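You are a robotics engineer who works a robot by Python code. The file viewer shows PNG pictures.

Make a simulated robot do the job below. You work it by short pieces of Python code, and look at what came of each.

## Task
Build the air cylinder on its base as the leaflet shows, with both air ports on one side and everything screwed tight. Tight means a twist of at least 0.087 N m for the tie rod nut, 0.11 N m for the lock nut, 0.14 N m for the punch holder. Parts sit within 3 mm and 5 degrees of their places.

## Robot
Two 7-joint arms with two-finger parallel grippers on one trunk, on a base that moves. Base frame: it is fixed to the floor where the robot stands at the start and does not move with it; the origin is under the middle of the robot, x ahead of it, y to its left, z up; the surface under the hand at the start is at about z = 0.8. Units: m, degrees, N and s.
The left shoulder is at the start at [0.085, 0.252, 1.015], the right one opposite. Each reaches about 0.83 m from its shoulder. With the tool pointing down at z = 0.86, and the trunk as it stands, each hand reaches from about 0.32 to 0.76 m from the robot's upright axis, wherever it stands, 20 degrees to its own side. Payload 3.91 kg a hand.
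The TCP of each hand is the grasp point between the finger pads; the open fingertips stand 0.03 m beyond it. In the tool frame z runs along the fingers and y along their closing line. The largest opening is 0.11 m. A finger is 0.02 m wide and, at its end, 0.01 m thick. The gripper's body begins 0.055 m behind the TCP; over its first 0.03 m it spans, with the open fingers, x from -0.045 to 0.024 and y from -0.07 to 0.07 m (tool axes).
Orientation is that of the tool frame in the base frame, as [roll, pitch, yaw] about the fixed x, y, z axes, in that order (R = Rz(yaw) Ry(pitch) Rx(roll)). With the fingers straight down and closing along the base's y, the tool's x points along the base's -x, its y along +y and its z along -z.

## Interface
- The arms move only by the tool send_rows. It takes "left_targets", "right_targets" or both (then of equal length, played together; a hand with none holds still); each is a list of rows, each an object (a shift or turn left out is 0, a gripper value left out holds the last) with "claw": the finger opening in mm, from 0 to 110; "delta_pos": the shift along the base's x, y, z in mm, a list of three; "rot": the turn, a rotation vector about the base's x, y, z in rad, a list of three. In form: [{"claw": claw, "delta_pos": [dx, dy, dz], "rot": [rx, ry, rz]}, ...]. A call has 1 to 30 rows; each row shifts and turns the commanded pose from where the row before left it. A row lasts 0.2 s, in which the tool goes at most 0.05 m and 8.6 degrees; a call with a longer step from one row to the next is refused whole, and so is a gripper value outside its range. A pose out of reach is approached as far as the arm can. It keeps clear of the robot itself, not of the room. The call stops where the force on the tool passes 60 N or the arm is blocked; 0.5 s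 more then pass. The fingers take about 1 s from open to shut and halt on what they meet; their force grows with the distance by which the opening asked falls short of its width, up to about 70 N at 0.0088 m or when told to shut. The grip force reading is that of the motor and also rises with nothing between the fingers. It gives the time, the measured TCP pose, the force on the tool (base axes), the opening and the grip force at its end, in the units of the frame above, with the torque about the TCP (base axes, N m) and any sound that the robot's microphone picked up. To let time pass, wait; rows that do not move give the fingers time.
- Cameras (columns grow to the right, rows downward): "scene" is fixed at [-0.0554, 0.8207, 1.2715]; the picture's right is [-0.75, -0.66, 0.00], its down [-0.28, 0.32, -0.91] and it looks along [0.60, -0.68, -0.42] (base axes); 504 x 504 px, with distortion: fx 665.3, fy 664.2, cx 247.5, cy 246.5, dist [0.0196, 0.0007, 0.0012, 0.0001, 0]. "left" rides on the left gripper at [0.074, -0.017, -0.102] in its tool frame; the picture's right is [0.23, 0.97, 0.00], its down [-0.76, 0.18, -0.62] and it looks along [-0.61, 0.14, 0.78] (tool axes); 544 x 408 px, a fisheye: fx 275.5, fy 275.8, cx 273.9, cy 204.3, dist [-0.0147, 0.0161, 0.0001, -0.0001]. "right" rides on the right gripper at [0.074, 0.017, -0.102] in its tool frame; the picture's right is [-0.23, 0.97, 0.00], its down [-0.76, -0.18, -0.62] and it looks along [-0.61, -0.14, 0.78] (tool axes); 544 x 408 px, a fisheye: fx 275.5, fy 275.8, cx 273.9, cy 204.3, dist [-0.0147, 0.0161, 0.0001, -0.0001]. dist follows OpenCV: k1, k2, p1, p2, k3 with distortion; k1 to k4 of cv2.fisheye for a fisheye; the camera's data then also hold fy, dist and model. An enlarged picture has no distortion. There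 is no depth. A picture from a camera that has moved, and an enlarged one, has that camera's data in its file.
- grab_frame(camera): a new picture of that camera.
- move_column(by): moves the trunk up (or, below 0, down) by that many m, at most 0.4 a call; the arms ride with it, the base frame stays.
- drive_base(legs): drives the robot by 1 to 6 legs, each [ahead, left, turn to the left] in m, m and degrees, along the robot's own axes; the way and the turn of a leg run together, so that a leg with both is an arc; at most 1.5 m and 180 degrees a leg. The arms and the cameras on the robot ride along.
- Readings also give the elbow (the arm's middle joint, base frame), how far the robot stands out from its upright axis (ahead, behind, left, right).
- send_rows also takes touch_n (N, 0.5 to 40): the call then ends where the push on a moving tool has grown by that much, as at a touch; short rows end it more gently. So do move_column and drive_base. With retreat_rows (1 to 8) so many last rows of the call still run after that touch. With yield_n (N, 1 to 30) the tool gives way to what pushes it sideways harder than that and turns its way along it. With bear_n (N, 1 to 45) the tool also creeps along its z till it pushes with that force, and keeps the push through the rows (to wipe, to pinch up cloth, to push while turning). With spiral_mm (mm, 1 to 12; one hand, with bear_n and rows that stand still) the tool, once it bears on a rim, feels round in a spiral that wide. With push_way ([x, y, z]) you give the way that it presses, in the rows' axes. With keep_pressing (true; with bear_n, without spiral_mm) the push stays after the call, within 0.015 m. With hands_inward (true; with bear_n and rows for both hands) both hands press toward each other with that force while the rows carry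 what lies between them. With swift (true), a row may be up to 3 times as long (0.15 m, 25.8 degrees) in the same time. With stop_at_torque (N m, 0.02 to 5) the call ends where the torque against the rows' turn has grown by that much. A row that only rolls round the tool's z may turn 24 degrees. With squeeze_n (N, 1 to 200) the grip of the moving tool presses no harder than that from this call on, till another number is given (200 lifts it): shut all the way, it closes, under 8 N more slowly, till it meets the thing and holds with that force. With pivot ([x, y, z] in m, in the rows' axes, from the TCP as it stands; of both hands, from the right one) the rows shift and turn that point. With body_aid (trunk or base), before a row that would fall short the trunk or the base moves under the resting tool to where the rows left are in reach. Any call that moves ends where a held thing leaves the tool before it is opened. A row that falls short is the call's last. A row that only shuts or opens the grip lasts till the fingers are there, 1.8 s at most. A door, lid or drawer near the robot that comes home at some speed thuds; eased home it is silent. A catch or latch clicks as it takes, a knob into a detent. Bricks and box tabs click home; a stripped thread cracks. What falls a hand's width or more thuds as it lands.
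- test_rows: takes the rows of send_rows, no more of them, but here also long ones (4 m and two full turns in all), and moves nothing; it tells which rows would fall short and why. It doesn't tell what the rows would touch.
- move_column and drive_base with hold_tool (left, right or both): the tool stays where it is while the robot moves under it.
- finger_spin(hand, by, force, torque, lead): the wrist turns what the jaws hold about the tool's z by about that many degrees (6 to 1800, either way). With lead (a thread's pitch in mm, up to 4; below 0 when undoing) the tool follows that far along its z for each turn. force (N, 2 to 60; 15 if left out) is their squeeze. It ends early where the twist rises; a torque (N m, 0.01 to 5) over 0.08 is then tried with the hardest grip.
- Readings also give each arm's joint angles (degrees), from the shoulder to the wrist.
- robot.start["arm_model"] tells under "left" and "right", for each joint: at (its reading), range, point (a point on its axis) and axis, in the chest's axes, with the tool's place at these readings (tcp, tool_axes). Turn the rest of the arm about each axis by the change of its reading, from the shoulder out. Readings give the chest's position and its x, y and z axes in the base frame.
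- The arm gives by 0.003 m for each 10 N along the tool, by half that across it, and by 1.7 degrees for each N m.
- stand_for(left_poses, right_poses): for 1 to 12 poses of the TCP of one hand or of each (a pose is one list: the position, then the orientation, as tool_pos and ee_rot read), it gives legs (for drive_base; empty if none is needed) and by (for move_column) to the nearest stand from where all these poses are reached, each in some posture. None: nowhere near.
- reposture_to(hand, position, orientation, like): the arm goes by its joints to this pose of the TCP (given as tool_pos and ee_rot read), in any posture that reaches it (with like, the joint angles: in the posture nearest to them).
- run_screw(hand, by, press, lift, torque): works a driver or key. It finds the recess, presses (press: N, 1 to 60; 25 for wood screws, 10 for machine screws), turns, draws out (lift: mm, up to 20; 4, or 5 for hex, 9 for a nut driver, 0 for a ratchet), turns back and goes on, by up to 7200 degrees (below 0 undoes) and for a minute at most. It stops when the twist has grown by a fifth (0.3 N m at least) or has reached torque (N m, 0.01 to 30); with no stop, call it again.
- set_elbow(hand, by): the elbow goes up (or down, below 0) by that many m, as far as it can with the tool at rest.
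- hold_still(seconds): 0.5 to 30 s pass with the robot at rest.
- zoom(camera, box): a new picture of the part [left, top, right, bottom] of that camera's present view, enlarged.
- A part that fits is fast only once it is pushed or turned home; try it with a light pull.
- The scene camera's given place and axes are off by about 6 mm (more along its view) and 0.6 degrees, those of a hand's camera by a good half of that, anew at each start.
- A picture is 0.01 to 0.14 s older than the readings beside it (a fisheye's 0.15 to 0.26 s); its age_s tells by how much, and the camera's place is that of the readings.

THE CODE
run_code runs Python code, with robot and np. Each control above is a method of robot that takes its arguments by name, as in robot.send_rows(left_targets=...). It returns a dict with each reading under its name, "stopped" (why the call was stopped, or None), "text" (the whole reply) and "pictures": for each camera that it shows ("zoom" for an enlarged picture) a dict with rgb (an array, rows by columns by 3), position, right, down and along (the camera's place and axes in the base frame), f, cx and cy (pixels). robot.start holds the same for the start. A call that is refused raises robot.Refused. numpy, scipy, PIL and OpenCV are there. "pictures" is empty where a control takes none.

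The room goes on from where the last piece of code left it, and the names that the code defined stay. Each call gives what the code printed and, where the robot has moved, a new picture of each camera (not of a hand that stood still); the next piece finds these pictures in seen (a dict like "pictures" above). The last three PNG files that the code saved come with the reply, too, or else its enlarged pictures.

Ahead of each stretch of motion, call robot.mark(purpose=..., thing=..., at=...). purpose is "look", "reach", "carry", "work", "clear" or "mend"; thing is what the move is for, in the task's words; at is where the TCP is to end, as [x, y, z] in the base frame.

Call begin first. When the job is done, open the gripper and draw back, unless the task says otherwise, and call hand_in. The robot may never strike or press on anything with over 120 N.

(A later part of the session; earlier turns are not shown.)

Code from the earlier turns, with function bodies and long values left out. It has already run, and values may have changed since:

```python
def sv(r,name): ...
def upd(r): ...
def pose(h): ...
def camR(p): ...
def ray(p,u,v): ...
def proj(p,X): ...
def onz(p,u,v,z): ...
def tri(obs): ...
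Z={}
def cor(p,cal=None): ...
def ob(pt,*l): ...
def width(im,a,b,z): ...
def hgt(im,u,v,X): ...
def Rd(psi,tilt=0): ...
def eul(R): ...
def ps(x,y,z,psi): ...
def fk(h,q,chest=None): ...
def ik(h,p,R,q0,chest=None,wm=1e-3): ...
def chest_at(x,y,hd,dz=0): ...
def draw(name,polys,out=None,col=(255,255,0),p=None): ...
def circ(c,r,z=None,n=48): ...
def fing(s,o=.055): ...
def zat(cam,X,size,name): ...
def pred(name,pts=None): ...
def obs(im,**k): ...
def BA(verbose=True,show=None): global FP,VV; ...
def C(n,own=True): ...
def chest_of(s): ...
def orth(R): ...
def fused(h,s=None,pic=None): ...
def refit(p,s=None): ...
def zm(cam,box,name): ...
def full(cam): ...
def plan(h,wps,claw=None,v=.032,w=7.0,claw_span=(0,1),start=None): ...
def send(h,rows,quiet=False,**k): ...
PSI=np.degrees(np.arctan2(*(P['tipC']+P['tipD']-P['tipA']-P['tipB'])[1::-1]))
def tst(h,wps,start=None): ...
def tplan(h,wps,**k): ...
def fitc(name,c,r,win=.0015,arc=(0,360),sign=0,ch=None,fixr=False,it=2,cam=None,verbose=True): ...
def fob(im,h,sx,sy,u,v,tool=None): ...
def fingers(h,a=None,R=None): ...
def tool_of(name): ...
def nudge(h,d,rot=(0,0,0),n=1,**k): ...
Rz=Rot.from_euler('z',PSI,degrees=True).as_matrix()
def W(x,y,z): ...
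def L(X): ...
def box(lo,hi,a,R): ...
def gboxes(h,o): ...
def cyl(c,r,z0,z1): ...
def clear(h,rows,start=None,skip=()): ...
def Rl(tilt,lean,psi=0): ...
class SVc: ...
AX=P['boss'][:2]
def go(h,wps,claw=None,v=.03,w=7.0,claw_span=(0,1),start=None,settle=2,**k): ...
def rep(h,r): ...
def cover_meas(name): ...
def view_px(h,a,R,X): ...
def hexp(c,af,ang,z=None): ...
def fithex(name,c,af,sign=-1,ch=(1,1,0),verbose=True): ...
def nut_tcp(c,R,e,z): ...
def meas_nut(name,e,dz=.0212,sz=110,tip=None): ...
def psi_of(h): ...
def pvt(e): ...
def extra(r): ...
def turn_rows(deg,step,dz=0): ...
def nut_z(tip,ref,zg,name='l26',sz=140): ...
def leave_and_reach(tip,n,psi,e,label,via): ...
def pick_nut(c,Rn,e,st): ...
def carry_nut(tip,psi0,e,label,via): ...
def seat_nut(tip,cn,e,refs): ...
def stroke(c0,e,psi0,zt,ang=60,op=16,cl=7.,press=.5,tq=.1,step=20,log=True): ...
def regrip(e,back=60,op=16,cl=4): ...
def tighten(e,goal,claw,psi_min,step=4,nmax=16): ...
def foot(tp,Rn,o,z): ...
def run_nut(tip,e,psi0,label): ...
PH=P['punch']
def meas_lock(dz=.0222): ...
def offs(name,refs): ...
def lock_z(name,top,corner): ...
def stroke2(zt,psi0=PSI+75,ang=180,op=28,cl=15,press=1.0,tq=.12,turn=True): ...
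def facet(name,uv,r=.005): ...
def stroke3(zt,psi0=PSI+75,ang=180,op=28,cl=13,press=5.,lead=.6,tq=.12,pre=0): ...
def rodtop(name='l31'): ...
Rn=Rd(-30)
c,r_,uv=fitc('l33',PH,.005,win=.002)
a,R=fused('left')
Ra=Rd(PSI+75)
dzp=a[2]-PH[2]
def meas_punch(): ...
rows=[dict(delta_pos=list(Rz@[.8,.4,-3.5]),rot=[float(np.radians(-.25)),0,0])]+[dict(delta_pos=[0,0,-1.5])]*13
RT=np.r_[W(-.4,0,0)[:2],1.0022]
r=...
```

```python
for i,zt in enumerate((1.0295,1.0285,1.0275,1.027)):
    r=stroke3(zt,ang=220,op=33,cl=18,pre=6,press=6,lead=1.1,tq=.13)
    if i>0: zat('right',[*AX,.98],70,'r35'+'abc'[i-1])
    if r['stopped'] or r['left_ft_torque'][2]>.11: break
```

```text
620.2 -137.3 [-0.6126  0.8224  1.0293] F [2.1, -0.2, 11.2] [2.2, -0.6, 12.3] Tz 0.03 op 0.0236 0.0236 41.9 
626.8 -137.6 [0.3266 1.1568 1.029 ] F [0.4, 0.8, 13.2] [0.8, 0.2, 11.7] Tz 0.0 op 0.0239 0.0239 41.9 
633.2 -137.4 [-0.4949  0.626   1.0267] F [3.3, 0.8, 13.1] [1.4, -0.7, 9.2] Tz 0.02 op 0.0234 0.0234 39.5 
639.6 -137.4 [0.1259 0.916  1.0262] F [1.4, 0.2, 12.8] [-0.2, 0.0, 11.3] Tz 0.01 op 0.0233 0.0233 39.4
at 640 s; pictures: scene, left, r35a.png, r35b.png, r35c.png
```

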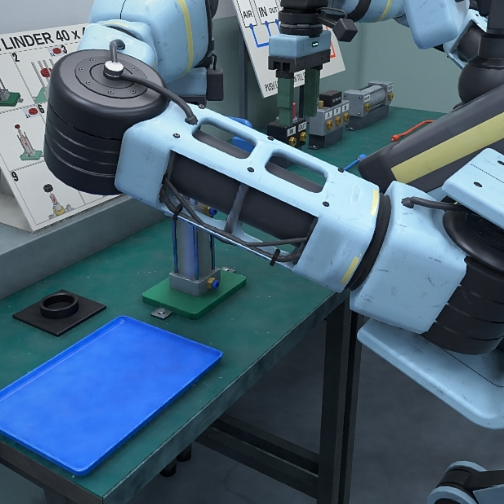

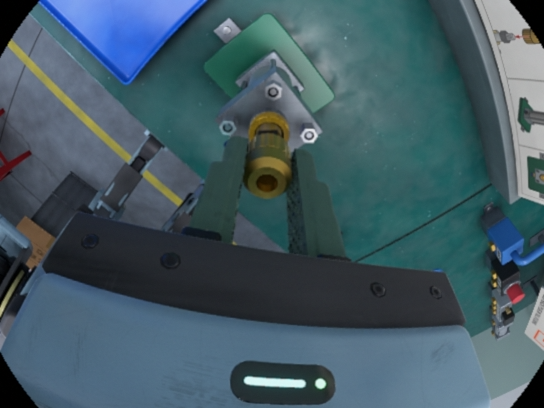

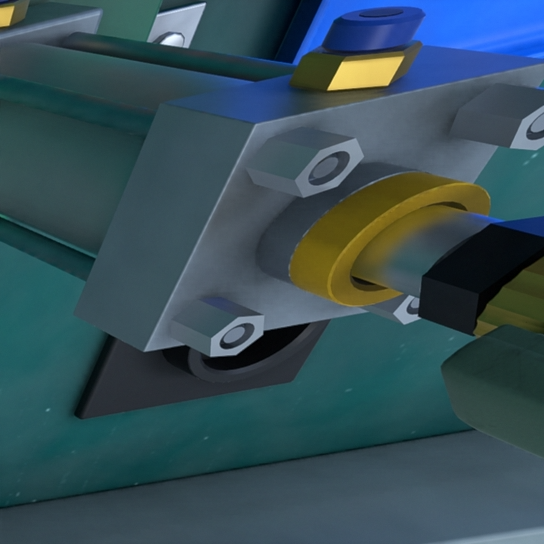

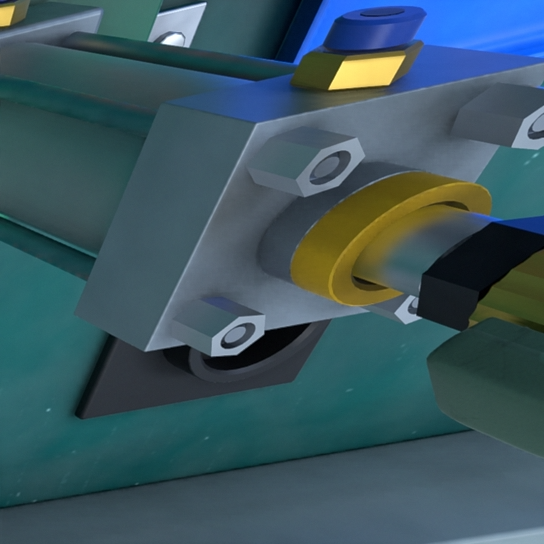

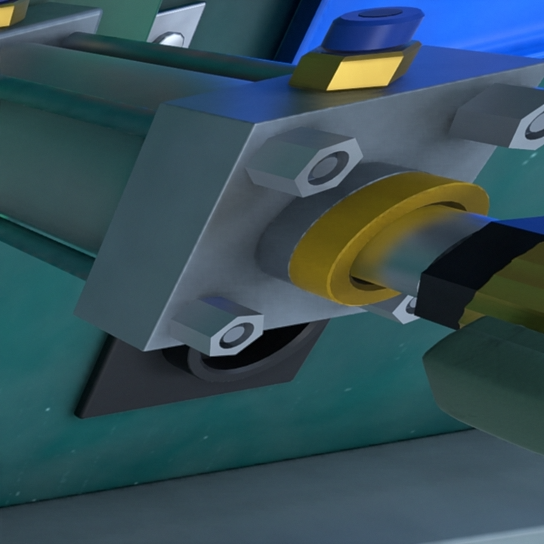

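```python
send('left',[dict(delta_pos=[0,0,6]),dict(claw=33)]+turn_rows(220,22.5,2.5)+[{},dict(claw=0),dict(delta_pos=[0,0,-8]),dict(delta_pos=[0,0,-8])])
pressed=16
r=send('left',turn_rows(-66,22,-.3)+[{}],stop_at_torque=.2)
for i in range(8):
    r=send('left',turn_rows(-14,7,-.1)+[{}])
    if r['stopped'] or r['left_ft_torque'][2]>.15 or fused('left')[0][2]<1.02: break
zat('right',[*AX,.98],70,'r35a');
```

```text
l t 643.6 stop None p [0.5654 0.2173 1.0274] loc [0.2 0.9] tilt/psi [-0.4  0.  82.4] F [2.3, 1.9, 32.1] T [0.16, 0.04, -0.03] open 0.0232 grip 70.3 q [157.7, 25.0, -98.7, 91.6, 119.3, -94.5, 141.1]
l t 644.8 stop None p [0.5657 0.2172 1.0265] loc [0.5 0.8] tilt/psi [-0.2 -0.5 16.5] F [2.3, 1.4, 30.4] T [0.2, 0.04, 0.02] open 0.023 grip 69.8 q [150.7, 25.5, -89.1, 91.8, 113.4, -100.5, 78.3]
l t 645.5 stop None p [0.5656 0.2174 1.0268] loc [0.4 1. ] tilt/psi [-0.1 -0.6  2.7] F [1.4, 0.8, 29.4] T [0.0, -0.04, 0.02] open 0.023 grip 70.7 q [149.2, 25.5, -86.9, 91.8, 112.1, -101.9, 65.1]
   >> heard: pop
l t 646.3 stop None p [0.5657 0.2168 1.0272] loc [0.5 0.3] tilt/psi [  0.   -0.7 -11.1] F [1.5, 0.5, 32.0] T [0.08, 0.1, 0.0] open 0.023 grip 69.8 q [148.6, 25.5, -86.3, 91.9, 111.6, -102.2, 51.4]
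   >> heard: snap
l t 647.1 stop None p [0.5657 0.217  1.0272] loc [0.5 0.5] tilt/psi [  0.1  -0.7 -25.1] F [0.5, -0.1, 31.8] T [0.1, 0.01, 0.11] open 0.023 grip 69.7 q [147.1, 25.5, -84.2, 91.9, 110.5, -103.5, 37.9]
l t 647.8 stop None p [0.5658 0.2163 1.027 ] loc [ 0.5 -0.2] tilt/psi [  0.3  -0.6 -38.8] F [0.6, 0.8, 30.1] T [-0.04, -0.07, 0.16] open 0.023 grip 70.0 q [145.7, 25.2, -82.3, 91.9, 109.3, -104.8, 24.8]
at 648 s; pictures: scene, left, r35a.png
```

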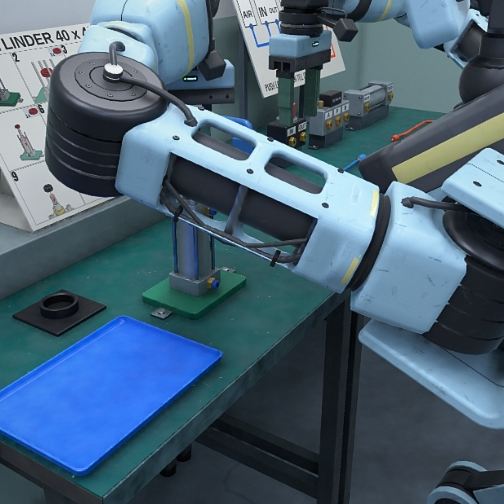

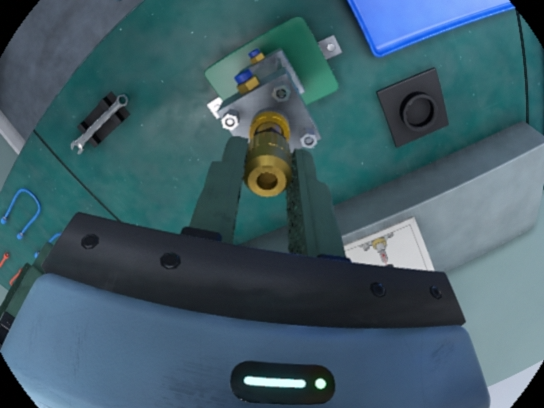

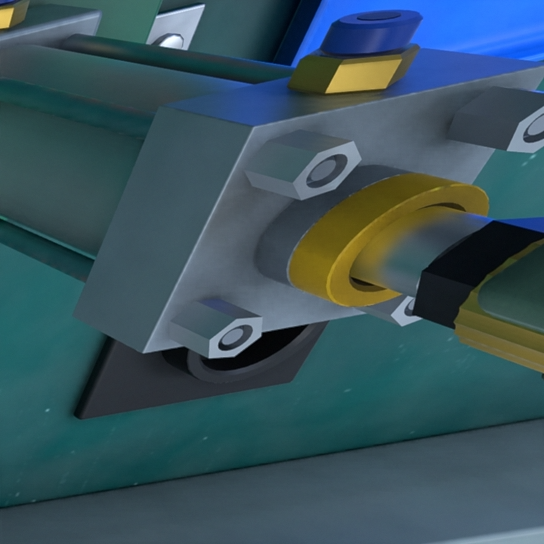

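```python
def lockang():
    zat('right',[*AX,.98],70,'r35a')
T=[]
for i in range(5):
    ex=[5.5,1.0,.6,.6,.6][i];pressed+=ex
    r=send('left',[dict(delta_pos=[0,0,-ex])]+turn_rows(-7,3.5,0)+[{}]);T.append(r['left_ft_torque'][2])
    if r['stopped'] or T[-1]>.3 or fused('left')[0][2]<1.018: break
print(T,pressed);zat('right',[*AX,.98],70,'r35b');
```

```text
l t 648.6 stop None p [0.5652 0.2166 1.0253] loc [-0.1  0.2] tilt/psi [  0.6  -1.2 -45.8] F [4.3, 2.2, 38.6] T [-0.13, -0.1, 0.2] open 0.023 grip 69.9 q [145.5, 25.6, -82.2, 92.6, 109.0, -104.3, 18.0]
l t 649.8 stop None p [0.565  0.2158 1.0248] loc [-0.4 -0.5] tilt/psi [  0.5  -0.9 -53.1] F [2.8, 1.0, 40.4] T [-0.06, -0.08, 0.12] open 0.023 grip 69.9 q [144.7, 25.4, -81.3, 92.3, 108.5, -105.0, 10.9]
l t 650.6 stop None p [0.5647 0.2159 1.0248] loc [-0.7 -0.4] tilt/psi [  0.7  -0.9 -59.7] F [3.2, -1.2, 41.3] T [-0.11, -0.02, 0.14] open 0.023 grip 69.6 q [144.1, 25.4, -80.4, 92.5, 108.0, -105.6, 4.5]
l t 651.7 stop None p [0.5645 0.2157 1.0241] loc [-0.9 -0.5] tilt/psi [  0.8  -0.8 -67. ] F [3.1, -0.2, 41.3] T [-0.19, 0.06, 0.22] open 0.0228 grip 69.9 q [145.4, 25.6, -82.3, 92.6, 109.0, -104.2, -3.1]
l t 652.7 stop None p [0.5644 0.2162 1.0239] loc [-0.9 -0.1] tilt/psi [  0.9  -0.8 -73.6] F [3.1, 1.4, 42.4] T [0.02, 0.12, 0.19] open 0.0228 grip 70.2 q [144.7, 25.6, -81.4, 92.6, 108.5, -104.8, -9.7]
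[0.2, 0.12, 0.14, 0.22, 0.19] 24.300000000000004
at 653 s; pictures: scene, left, r35b.png
```

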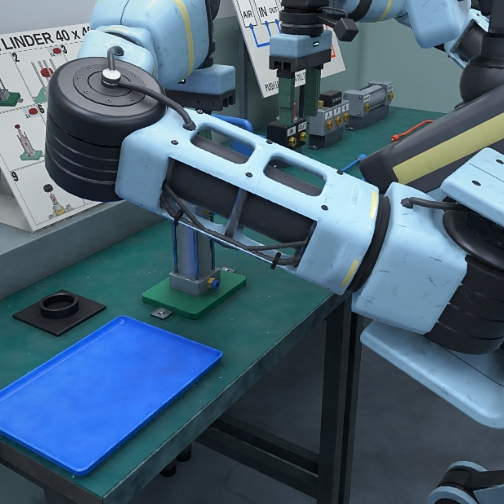

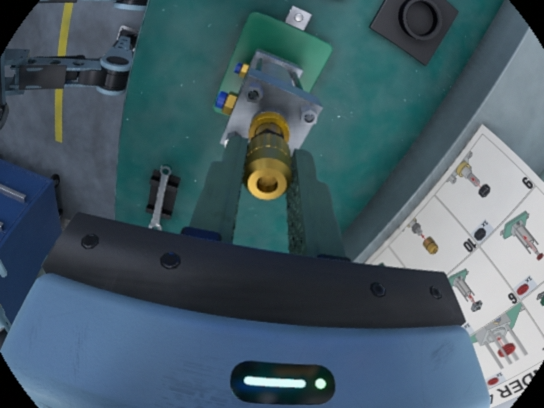

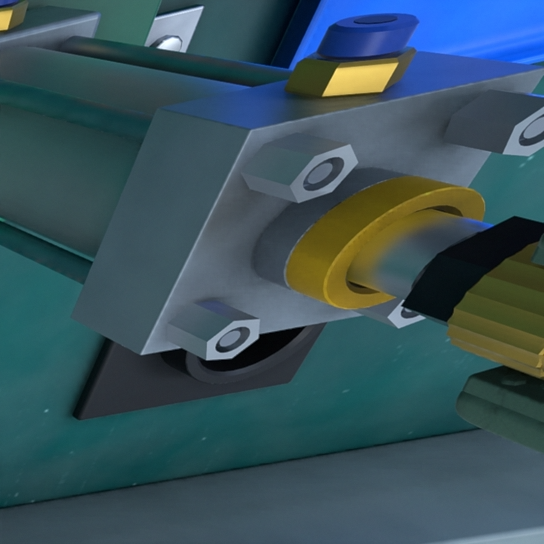

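```python
side=np.array([-1.8,-.6,0]);T=[]
for i in range(3):
    pressed+=.6
    r=send('left',[dict(delta_pos=[float(side[0]*(i==0)),float(side[1]*(i==0)),-.6])]+turn_rows(-9,4.5,0));T.append(r['left_ft_torque'][2])
    if r['stopped'] or T[-1]>.3 or fused('left')[0][2]<1.018 or extra(r): break
print(T,pressed);zat('right',[*AX,.98],70,'r35b');
```

```text
l t 653.6 stop None p [0.5639 0.216  1.0238] loc [-1.4 -0.2] tilt/psi [  1.1  -0.8 -82.7] F [7.0, 0.5, 44.4] T [0.06, 0.06, 0.2] open 0.0228 grip 70.6 q [143.8, 25.6, -80.1, 92.9, 107.8, -105.5, -18.3]
l t 654.5 stop None p [0.5643 0.2158 1.0233] loc [-1.1 -0.5] tilt/psi [  1.2  -0.6 -91.6] F [7.7, 2.3, 43.4] T [0.1, 0.07, 0.25] open 0.0228 grip 70.3 q [146.5, 25.9, -83.7, 93.0, 109.8, -103.0, -27.9]
l t 655.4 stop None p [0.564  0.2156 1.023 ] loc [-1.5 -0.7] tilt/psi [   1.2    0.1 -100.8] F [6.9, 4.1, 46.0] T [0.15, 0.09, 0.19] open 0.0228 grip 69.8 q [145.6, 25.6, -82.5, 93.0, 109.0, -104.1, -36.7]
[0.2, 0.25, 0.19] 26.10000000000001
at 655 s; pictures: scene, left, r35b.png
```

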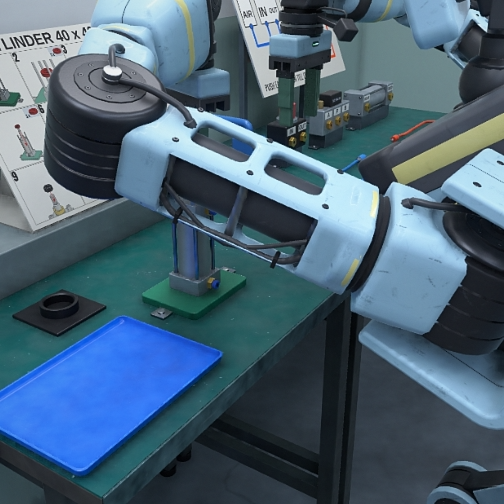

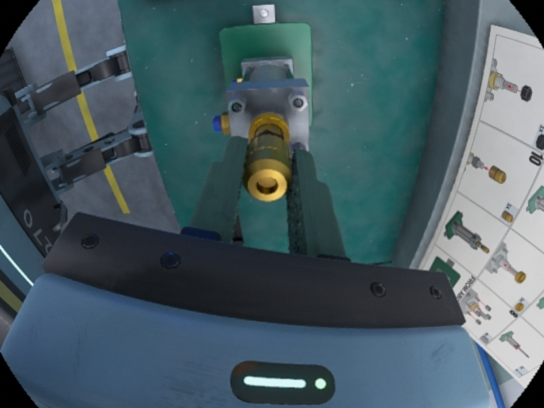

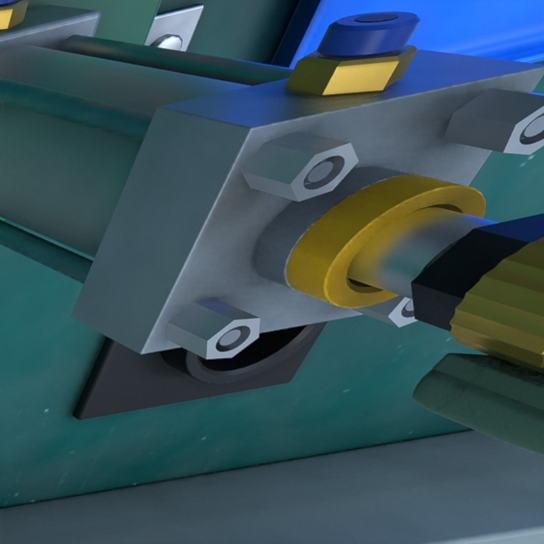

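```python
robot.mark(purpose='clear',thing='punch holder',at=[*RT[:2],1.023])
send('left',[dict(delta_pos=[float(-side[0]/2),float(-side[1]/2),10.])]*2+[{},dict(claw=38),{}])
robot.mark(purpose='reach',thing='yellow gland ring',at=[*AX,.9905])
a,R=fused('left')
go('left',[([*AX,1.005],Rd(PSI-90)),([*AX,.9905],None)],v=.015)
zat('left',[*AX,.975],150,'l36');pred('l36',['tipA','tipB','tipC','tipD']);zat('right',[*AX,.98],70,'r35a');
```

```text
l t 656.7 stop None p [0.565  0.2168 1.021 ] loc [-0.3  0.4] tilt/psi [   0.2    0.1 -101.5] F [0.21, -0.22, 1.54] T [-0.01, 0.02, -0.02] open 0.038 grip 0.0 q [145.3, 25.3, -82.4, 92.5, 109.2, -104.8, -37.5]
l t 658.4 stop None p [0.5656 0.2167 0.9906] loc [0.3 0.3] tilt/psi [  0.   -0.2 -82.7] F [0.17, 0.21, -0.46] T [0.0, 0.01, -0.02] open 0.038 grip 0.1 q [144.3, 26.5, -86.0, 95.4, 108.5, -100.4, -18.4]
l36 {'tipA': (176.4, 93.1), 'tipB': (143.4, 305.1), 'tipC': (425.7, 149.6), 'tipD': (357.0, 345.6)}
at 658 s; pictures: scene, left, l36.png, r35a.png
```

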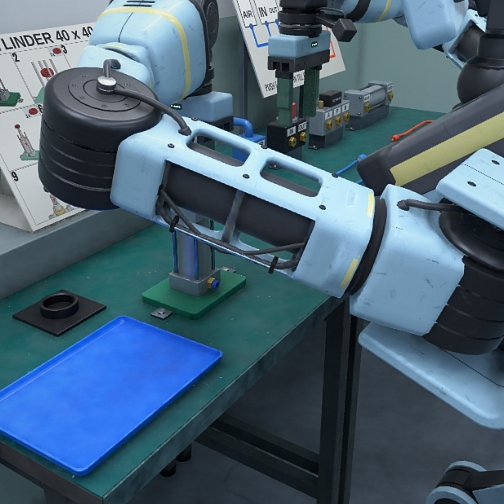

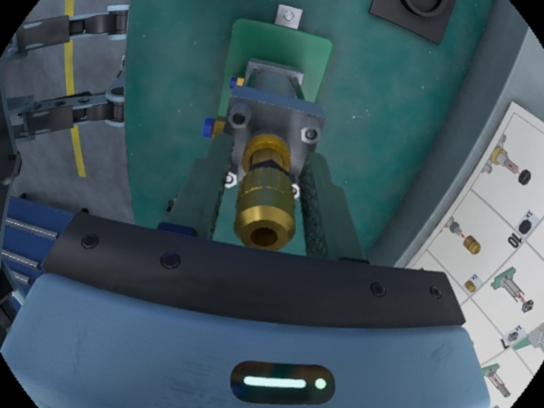

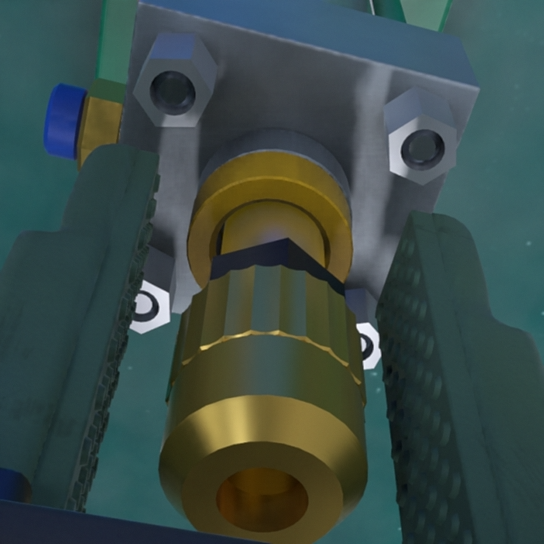

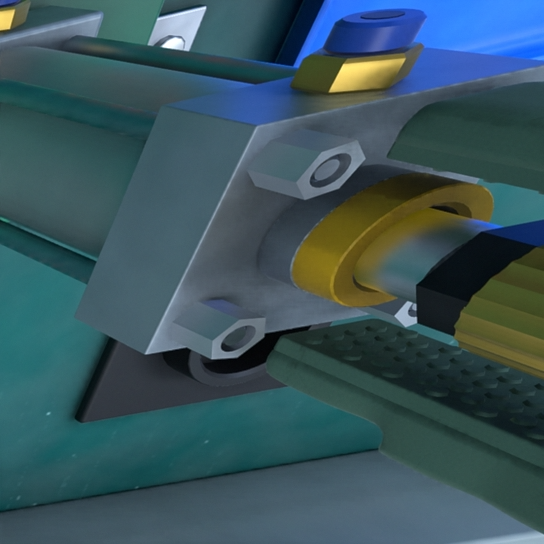

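```python
robot.mark(purpose='work',thing='yellow gland ring',at=[*AX,.9905])
send('left',[dict(claw=21.5),{}])
send('left',[dict(delta_pos=[0,0,1.7])]*2+[{},{},{}])
zat('right',[*AX,.98],70,'r35b');zat('left',[*AX,.965],90,'l36')
r=send('left',[dict(delta_pos=[0,0,-2])]*8,touch_n=22)
zat('left',[*AX,.965],90,'l37');
```

```text
l t 659.2 stop None p [0.5654 0.2167 0.9906] loc [0.1 0.3] tilt/psi [ -0.   -0.2 -82.7] F [-0.6, -0.04, -0.18] T [0.01, 0.03, -0.02] open 0.0248 grip 24.7 q [144.3, 26.5, -86.0, 95.4, 108.5, -100.4, -18.4]
l t 660.3 stop None p [0.5663 0.2169 0.9925] loc [1.  0.4] tilt/psi [  0.   -0.2 -82.7] F [-0.13, -0.03, -3.61] T [0.0, -0.04, 0.01] open 0.0247 grip 25.0 q [144.5, 26.5, -85.9, 95.2, 108.6, -100.6, -18.5]
   >> heard: pop
l t 662.5 stop stopped in row 8 (left hand): the force on the tool changed by as much as was asked; the commanded pose now lies on the row's line, as far along as the tool got p [0.5662 0.2171 0.99  ] loc [1.  0.5] tilt/psi [  0.3  -0.2 -82.7] F [-0.5, 0.3, 0.0] T [-0.03, -0.01, 0.02] open 0.0247 grip 24.4 q [143.9, 26.5, -85.5, 95.5, 108.0, -100.6, -18.3]
   >> stopped in row 8 (left hand): the force on the tool changed by as much as was asked; the commanded pose now lies on the row's line, as far along as the tool got
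at 662 s; pictures: scene, left, r35b.png, l36.png, l37.png
```

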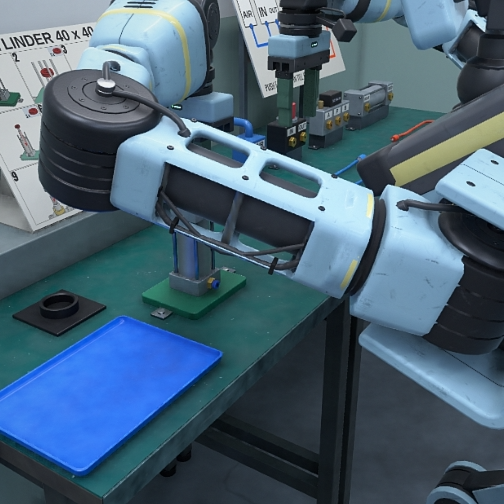

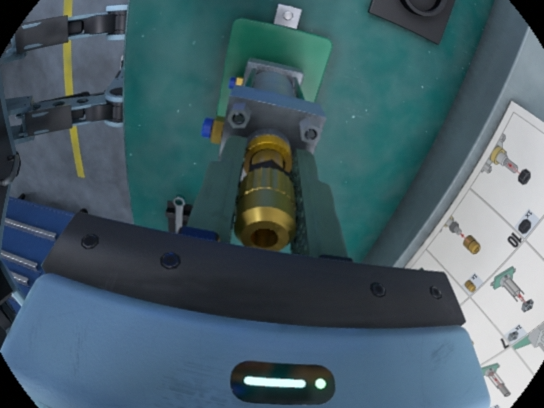

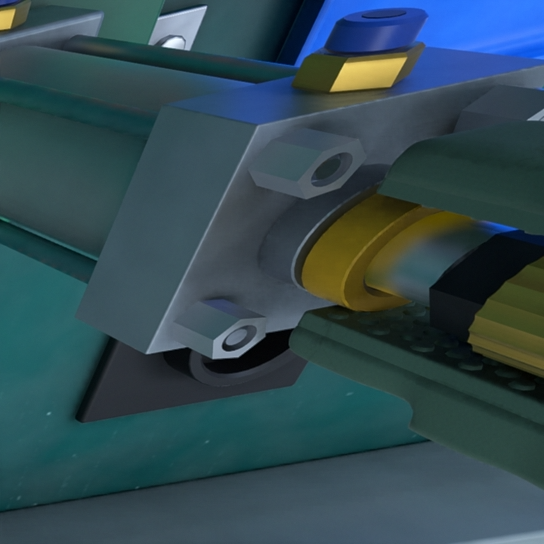

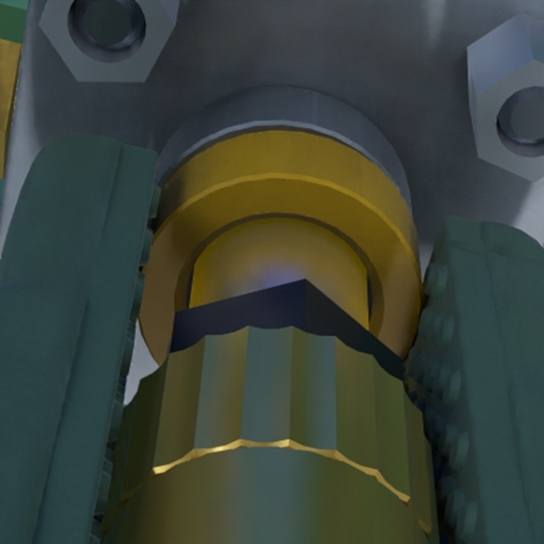

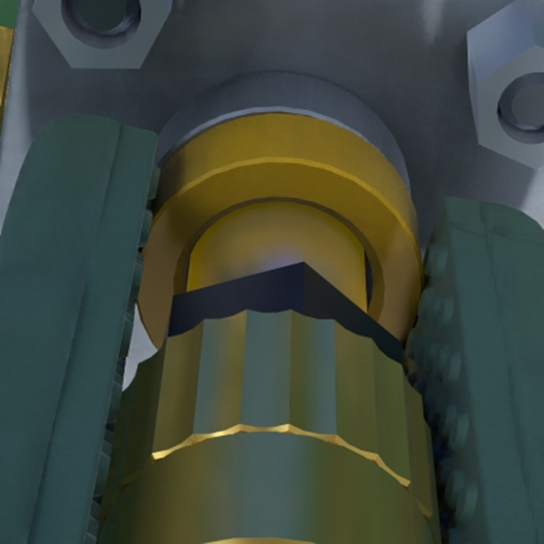

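```python
zat('right',[*AX,.96],45,'r38');zat('left',[*AX,.962],75,'l38')
cg,_,_=fitc('l38',[*AX,.9665],.013,sign=0,win=.0012,arc=(45,150),fixr=True);print(L(cg))
cb,_,_=fitc('l38',[*AX,.9495],.013,sign=0,win=.001,arc=(55,140),fixr=True);print(L(cb))
draw('l38',[circ(cg,.013),circ(cb,.013),circ(cb,.013,.9575)],out='l38o')
```

```text
l38 circle [0.5661 0.216  0.9665] D 26.0 inl 104 / 120 px [282.9 320.5]
[ 0.6757 -0.5274  0.9665]
l38 circle [0.5652 0.2165 0.9495] D 26.0 inl 102 / 120 px [279. 204.]
[-0.0777  0.1155  0.9495]
at 662 s; pictures: r38.png, l38.png, l38o.png
```

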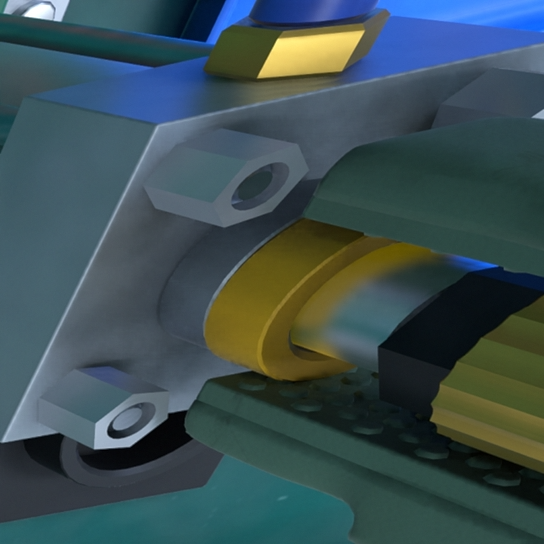

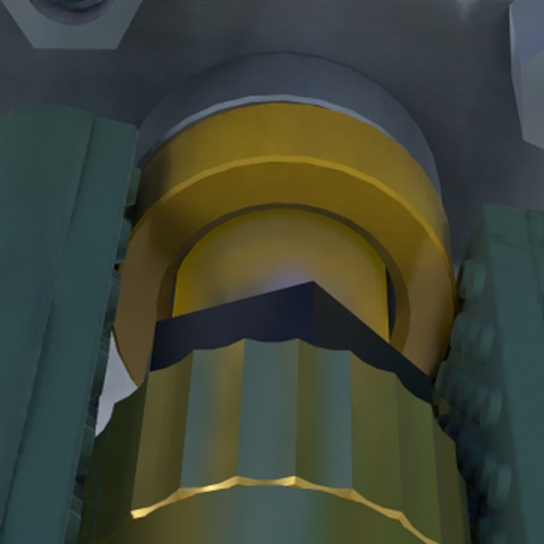

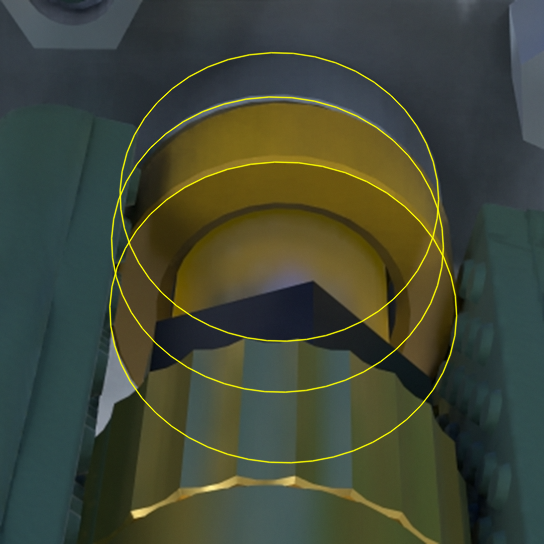

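```python
robot.mark(purpose='mend',thing='yellow gland ring',at=[*AX,.9905])
send('left',[dict(claw=24.6),{}])
send('left',[dict(delta_pos=list(Rz@[-.4,.2,4]))]*2+[{},{}])
zat('right',[*AX,.96],45,'r38');zat('left',[*AX,.966],80,'l38');a,R=Z['l38']['tool']
cg,_,_=fitc('l38',a-[0,0,.0235],.013,sign=0,win=.0012,arc=(45,150),fixr=True);print(L(cg))
cb,_,_=fitc('l38',[*AX,.9495],.013,sign=0,win=.001,arc=(55,140),fixr=True);print(L(cb))
draw('l38',[circ(cg,.013),circ(cb,.013),circ(cb,.013,.9575)],out='l38o')
```

```text
l t 664.0 stop None p [0.5665 0.2171 0.9901] loc [1.3 0.5] tilt/psi [  0.1   0.1 -82.8] F [1.07, -0.49, 0.01] T [0.04, 0.02, 0.04] open 0.0251 grip 4.8 q [143.9, 26.3, -85.5, 95.2, 108.1, -101.0, -18.4]
   >> heard: snap
l t 664.9 stop None p [0.5645 0.2158 0.998 ] loc [-0.9 -0.5] tilt/psi [  0.1  -0.  -82.8] F [0.76, 0.21, -0.7] T [0.03, -0.01, 0.01] open 0.0251 grip 5.7 q [144.5, 26.1, -84.9, 94.7, 108.8, -101.7, -18.3]
   >> heard: pop
l38 circle [0.5642 0.2155 0.9748] D 26.0 inl 114 / 120 px [258.1 339.8]
[-1.202  -0.7399  0.9748]
l38 circle [0.5649 0.2165 0.9495] D 26.0 inl 97 / 120 px [274.3 190.6]
[-0.4092  0.118   0.9495]
at 665 s; pictures: scene, left, r38.png, l38.png, l38o.png
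```

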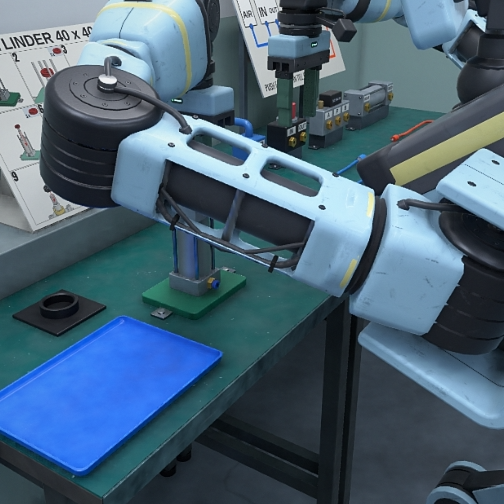

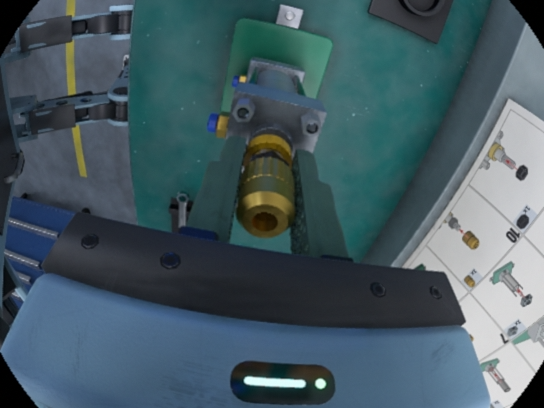

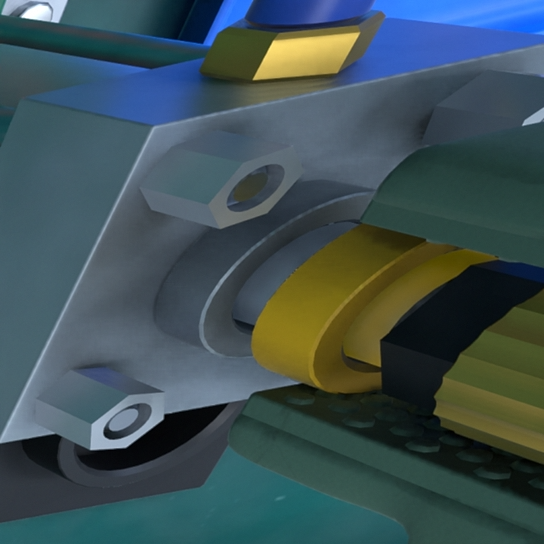

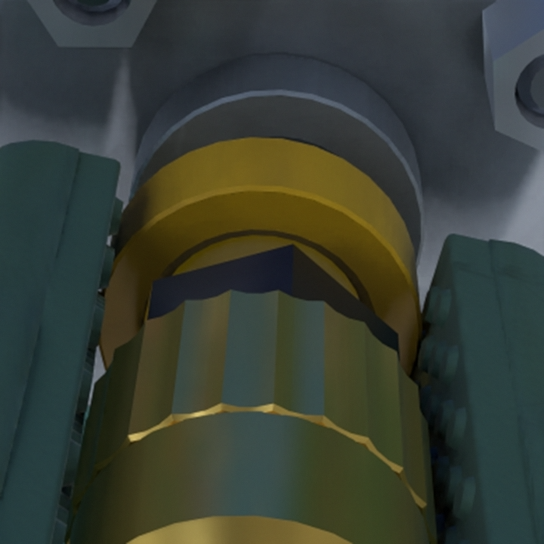

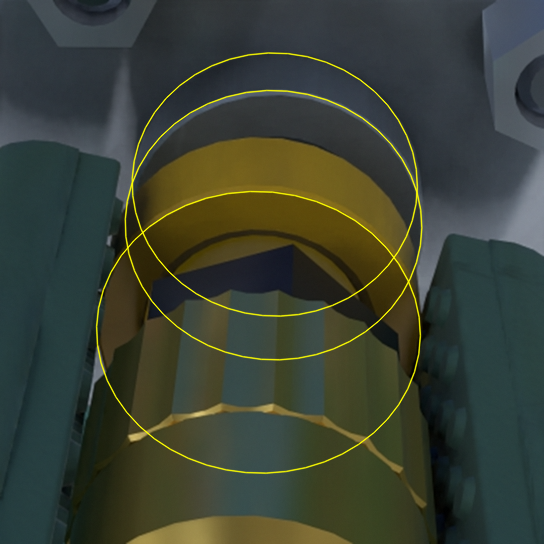

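```python
r=send('left',[dict(delta_pos=list(Rz@[.3,.35,-3]))]*2+[dict(delta_pos=[0,0,-1.5])]*3+[{},{}])
zat('left',[*AX,.966],80,'l38');zat('right',[*AX,.96],45,'r38');
```

```text
l t 666.6 stop None p [0.566  0.2166 0.9898] loc [0.7 0.1] tilt/psi [  0.2  -0.2 -82.8] F [2.51, -2.32, 5.17] T [-0.04, -0.04, -0.05] open 0.0251 grip 5.1 q [143.6, 26.6, -85.1, 95.6, 107.9, -100.9, -18.2]
   >> heard: snap
at 667 s; pictures: scene, left, l38.png, r38.png
```

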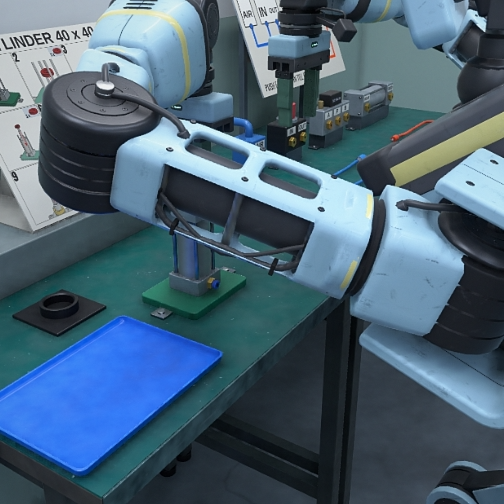

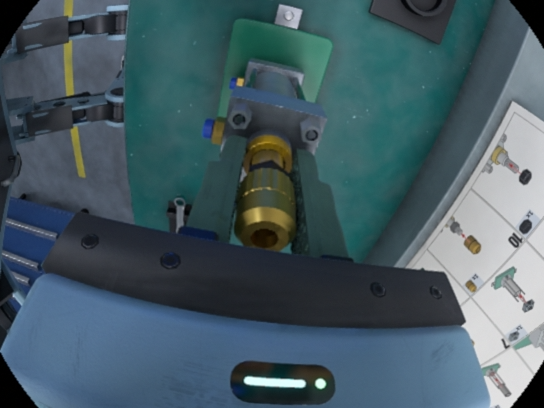

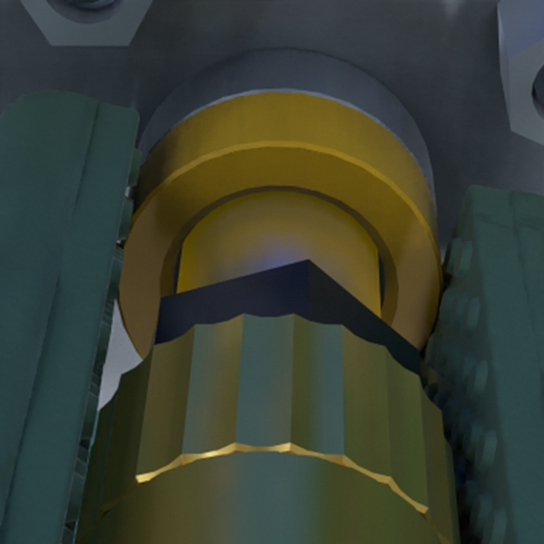

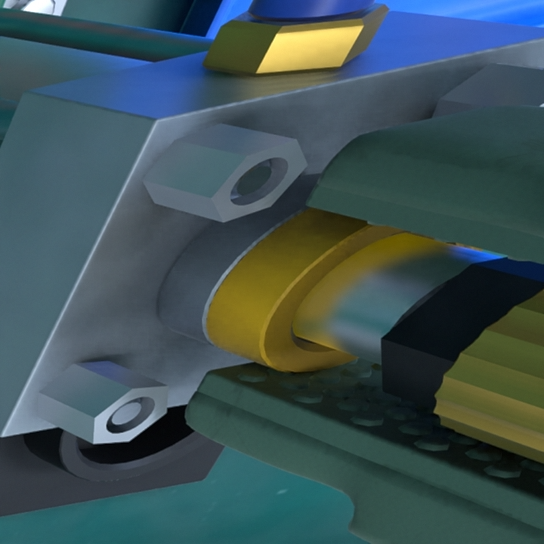

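```python
robot.mark(purpose='clear',thing='air cylinder',at=[.44,.52,.95])
send('left',[dict(claw=42),{}])
go('left',[([*AX,1.04],Rd(PSI-90)),(W(-4,12,1.068),None),(W(-30,110,1.06),Rd(-65)),([.44,.52,.95],Rd(-20))],claw=60,claw_span=(.3,.9),v=.03)
zat('scene',[*AX,.915],160,'f1');zat('scene',[*AX,.975],84,'f2');draw('f2',[circ(AX,.009,1.020),circ(AX,.013,.9665)],out='f2o');
```

```text
l t 667.8 stop None p [0.5661 0.2167 0.9897] loc [0.8 0.2] tilt/psi [  0.2  -0.2 -82.8] F [0.09, -0.37, 0.17] T [0.01, 0.01, -0.01] open 0.042 grip 0.1 q [143.5, 26.6, -85.0, 95.6, 107.8, -100.9, -18.2]
l t 671.9 stop None p [0.4389 0.5211 0.9479] loc [-85.9 318.5] tilt/psi [ -0.3   0.  -19.7] F [0.04, -0.48, 0.12] T [-0.01, 0.0, -0.01] open 0.0601 grip 0.1 q [145.0, 80.1, -88.3, 116.5, 103.3, -107.3, 12.0]
at 672 s; pictures: scene, left, f1.png, f2.png, f2o.png
```

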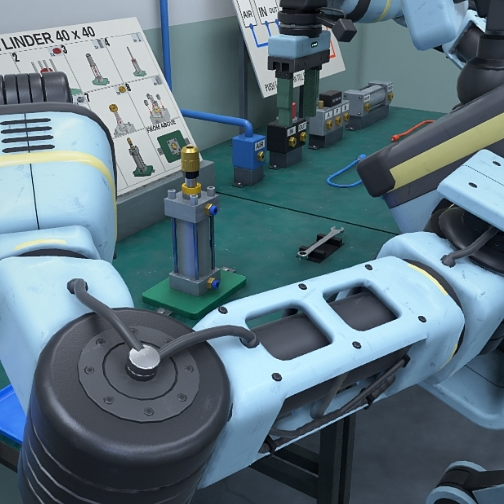

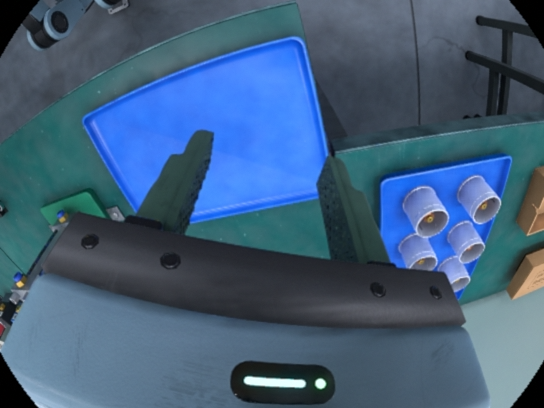

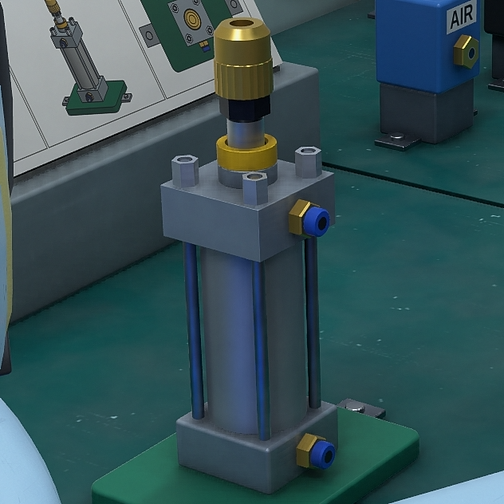

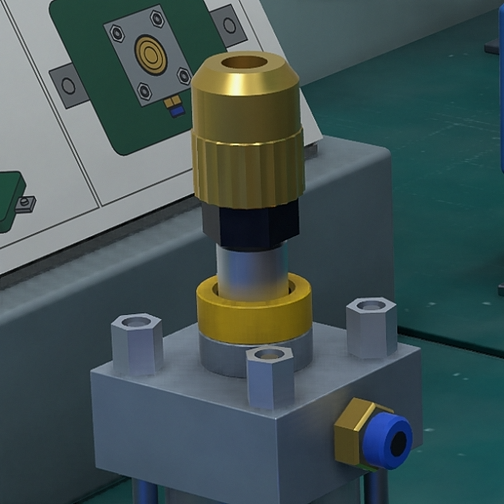

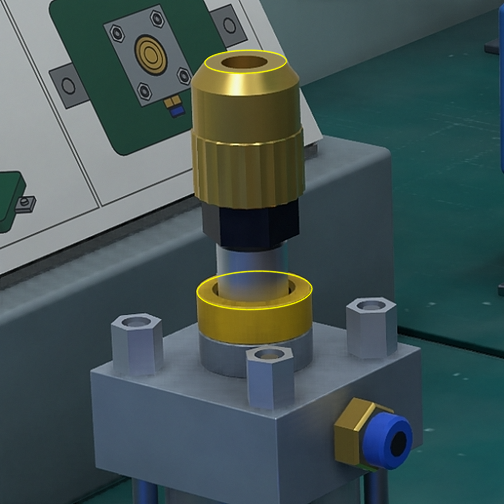

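Request:
hand_in()

```text
Handed in.
```

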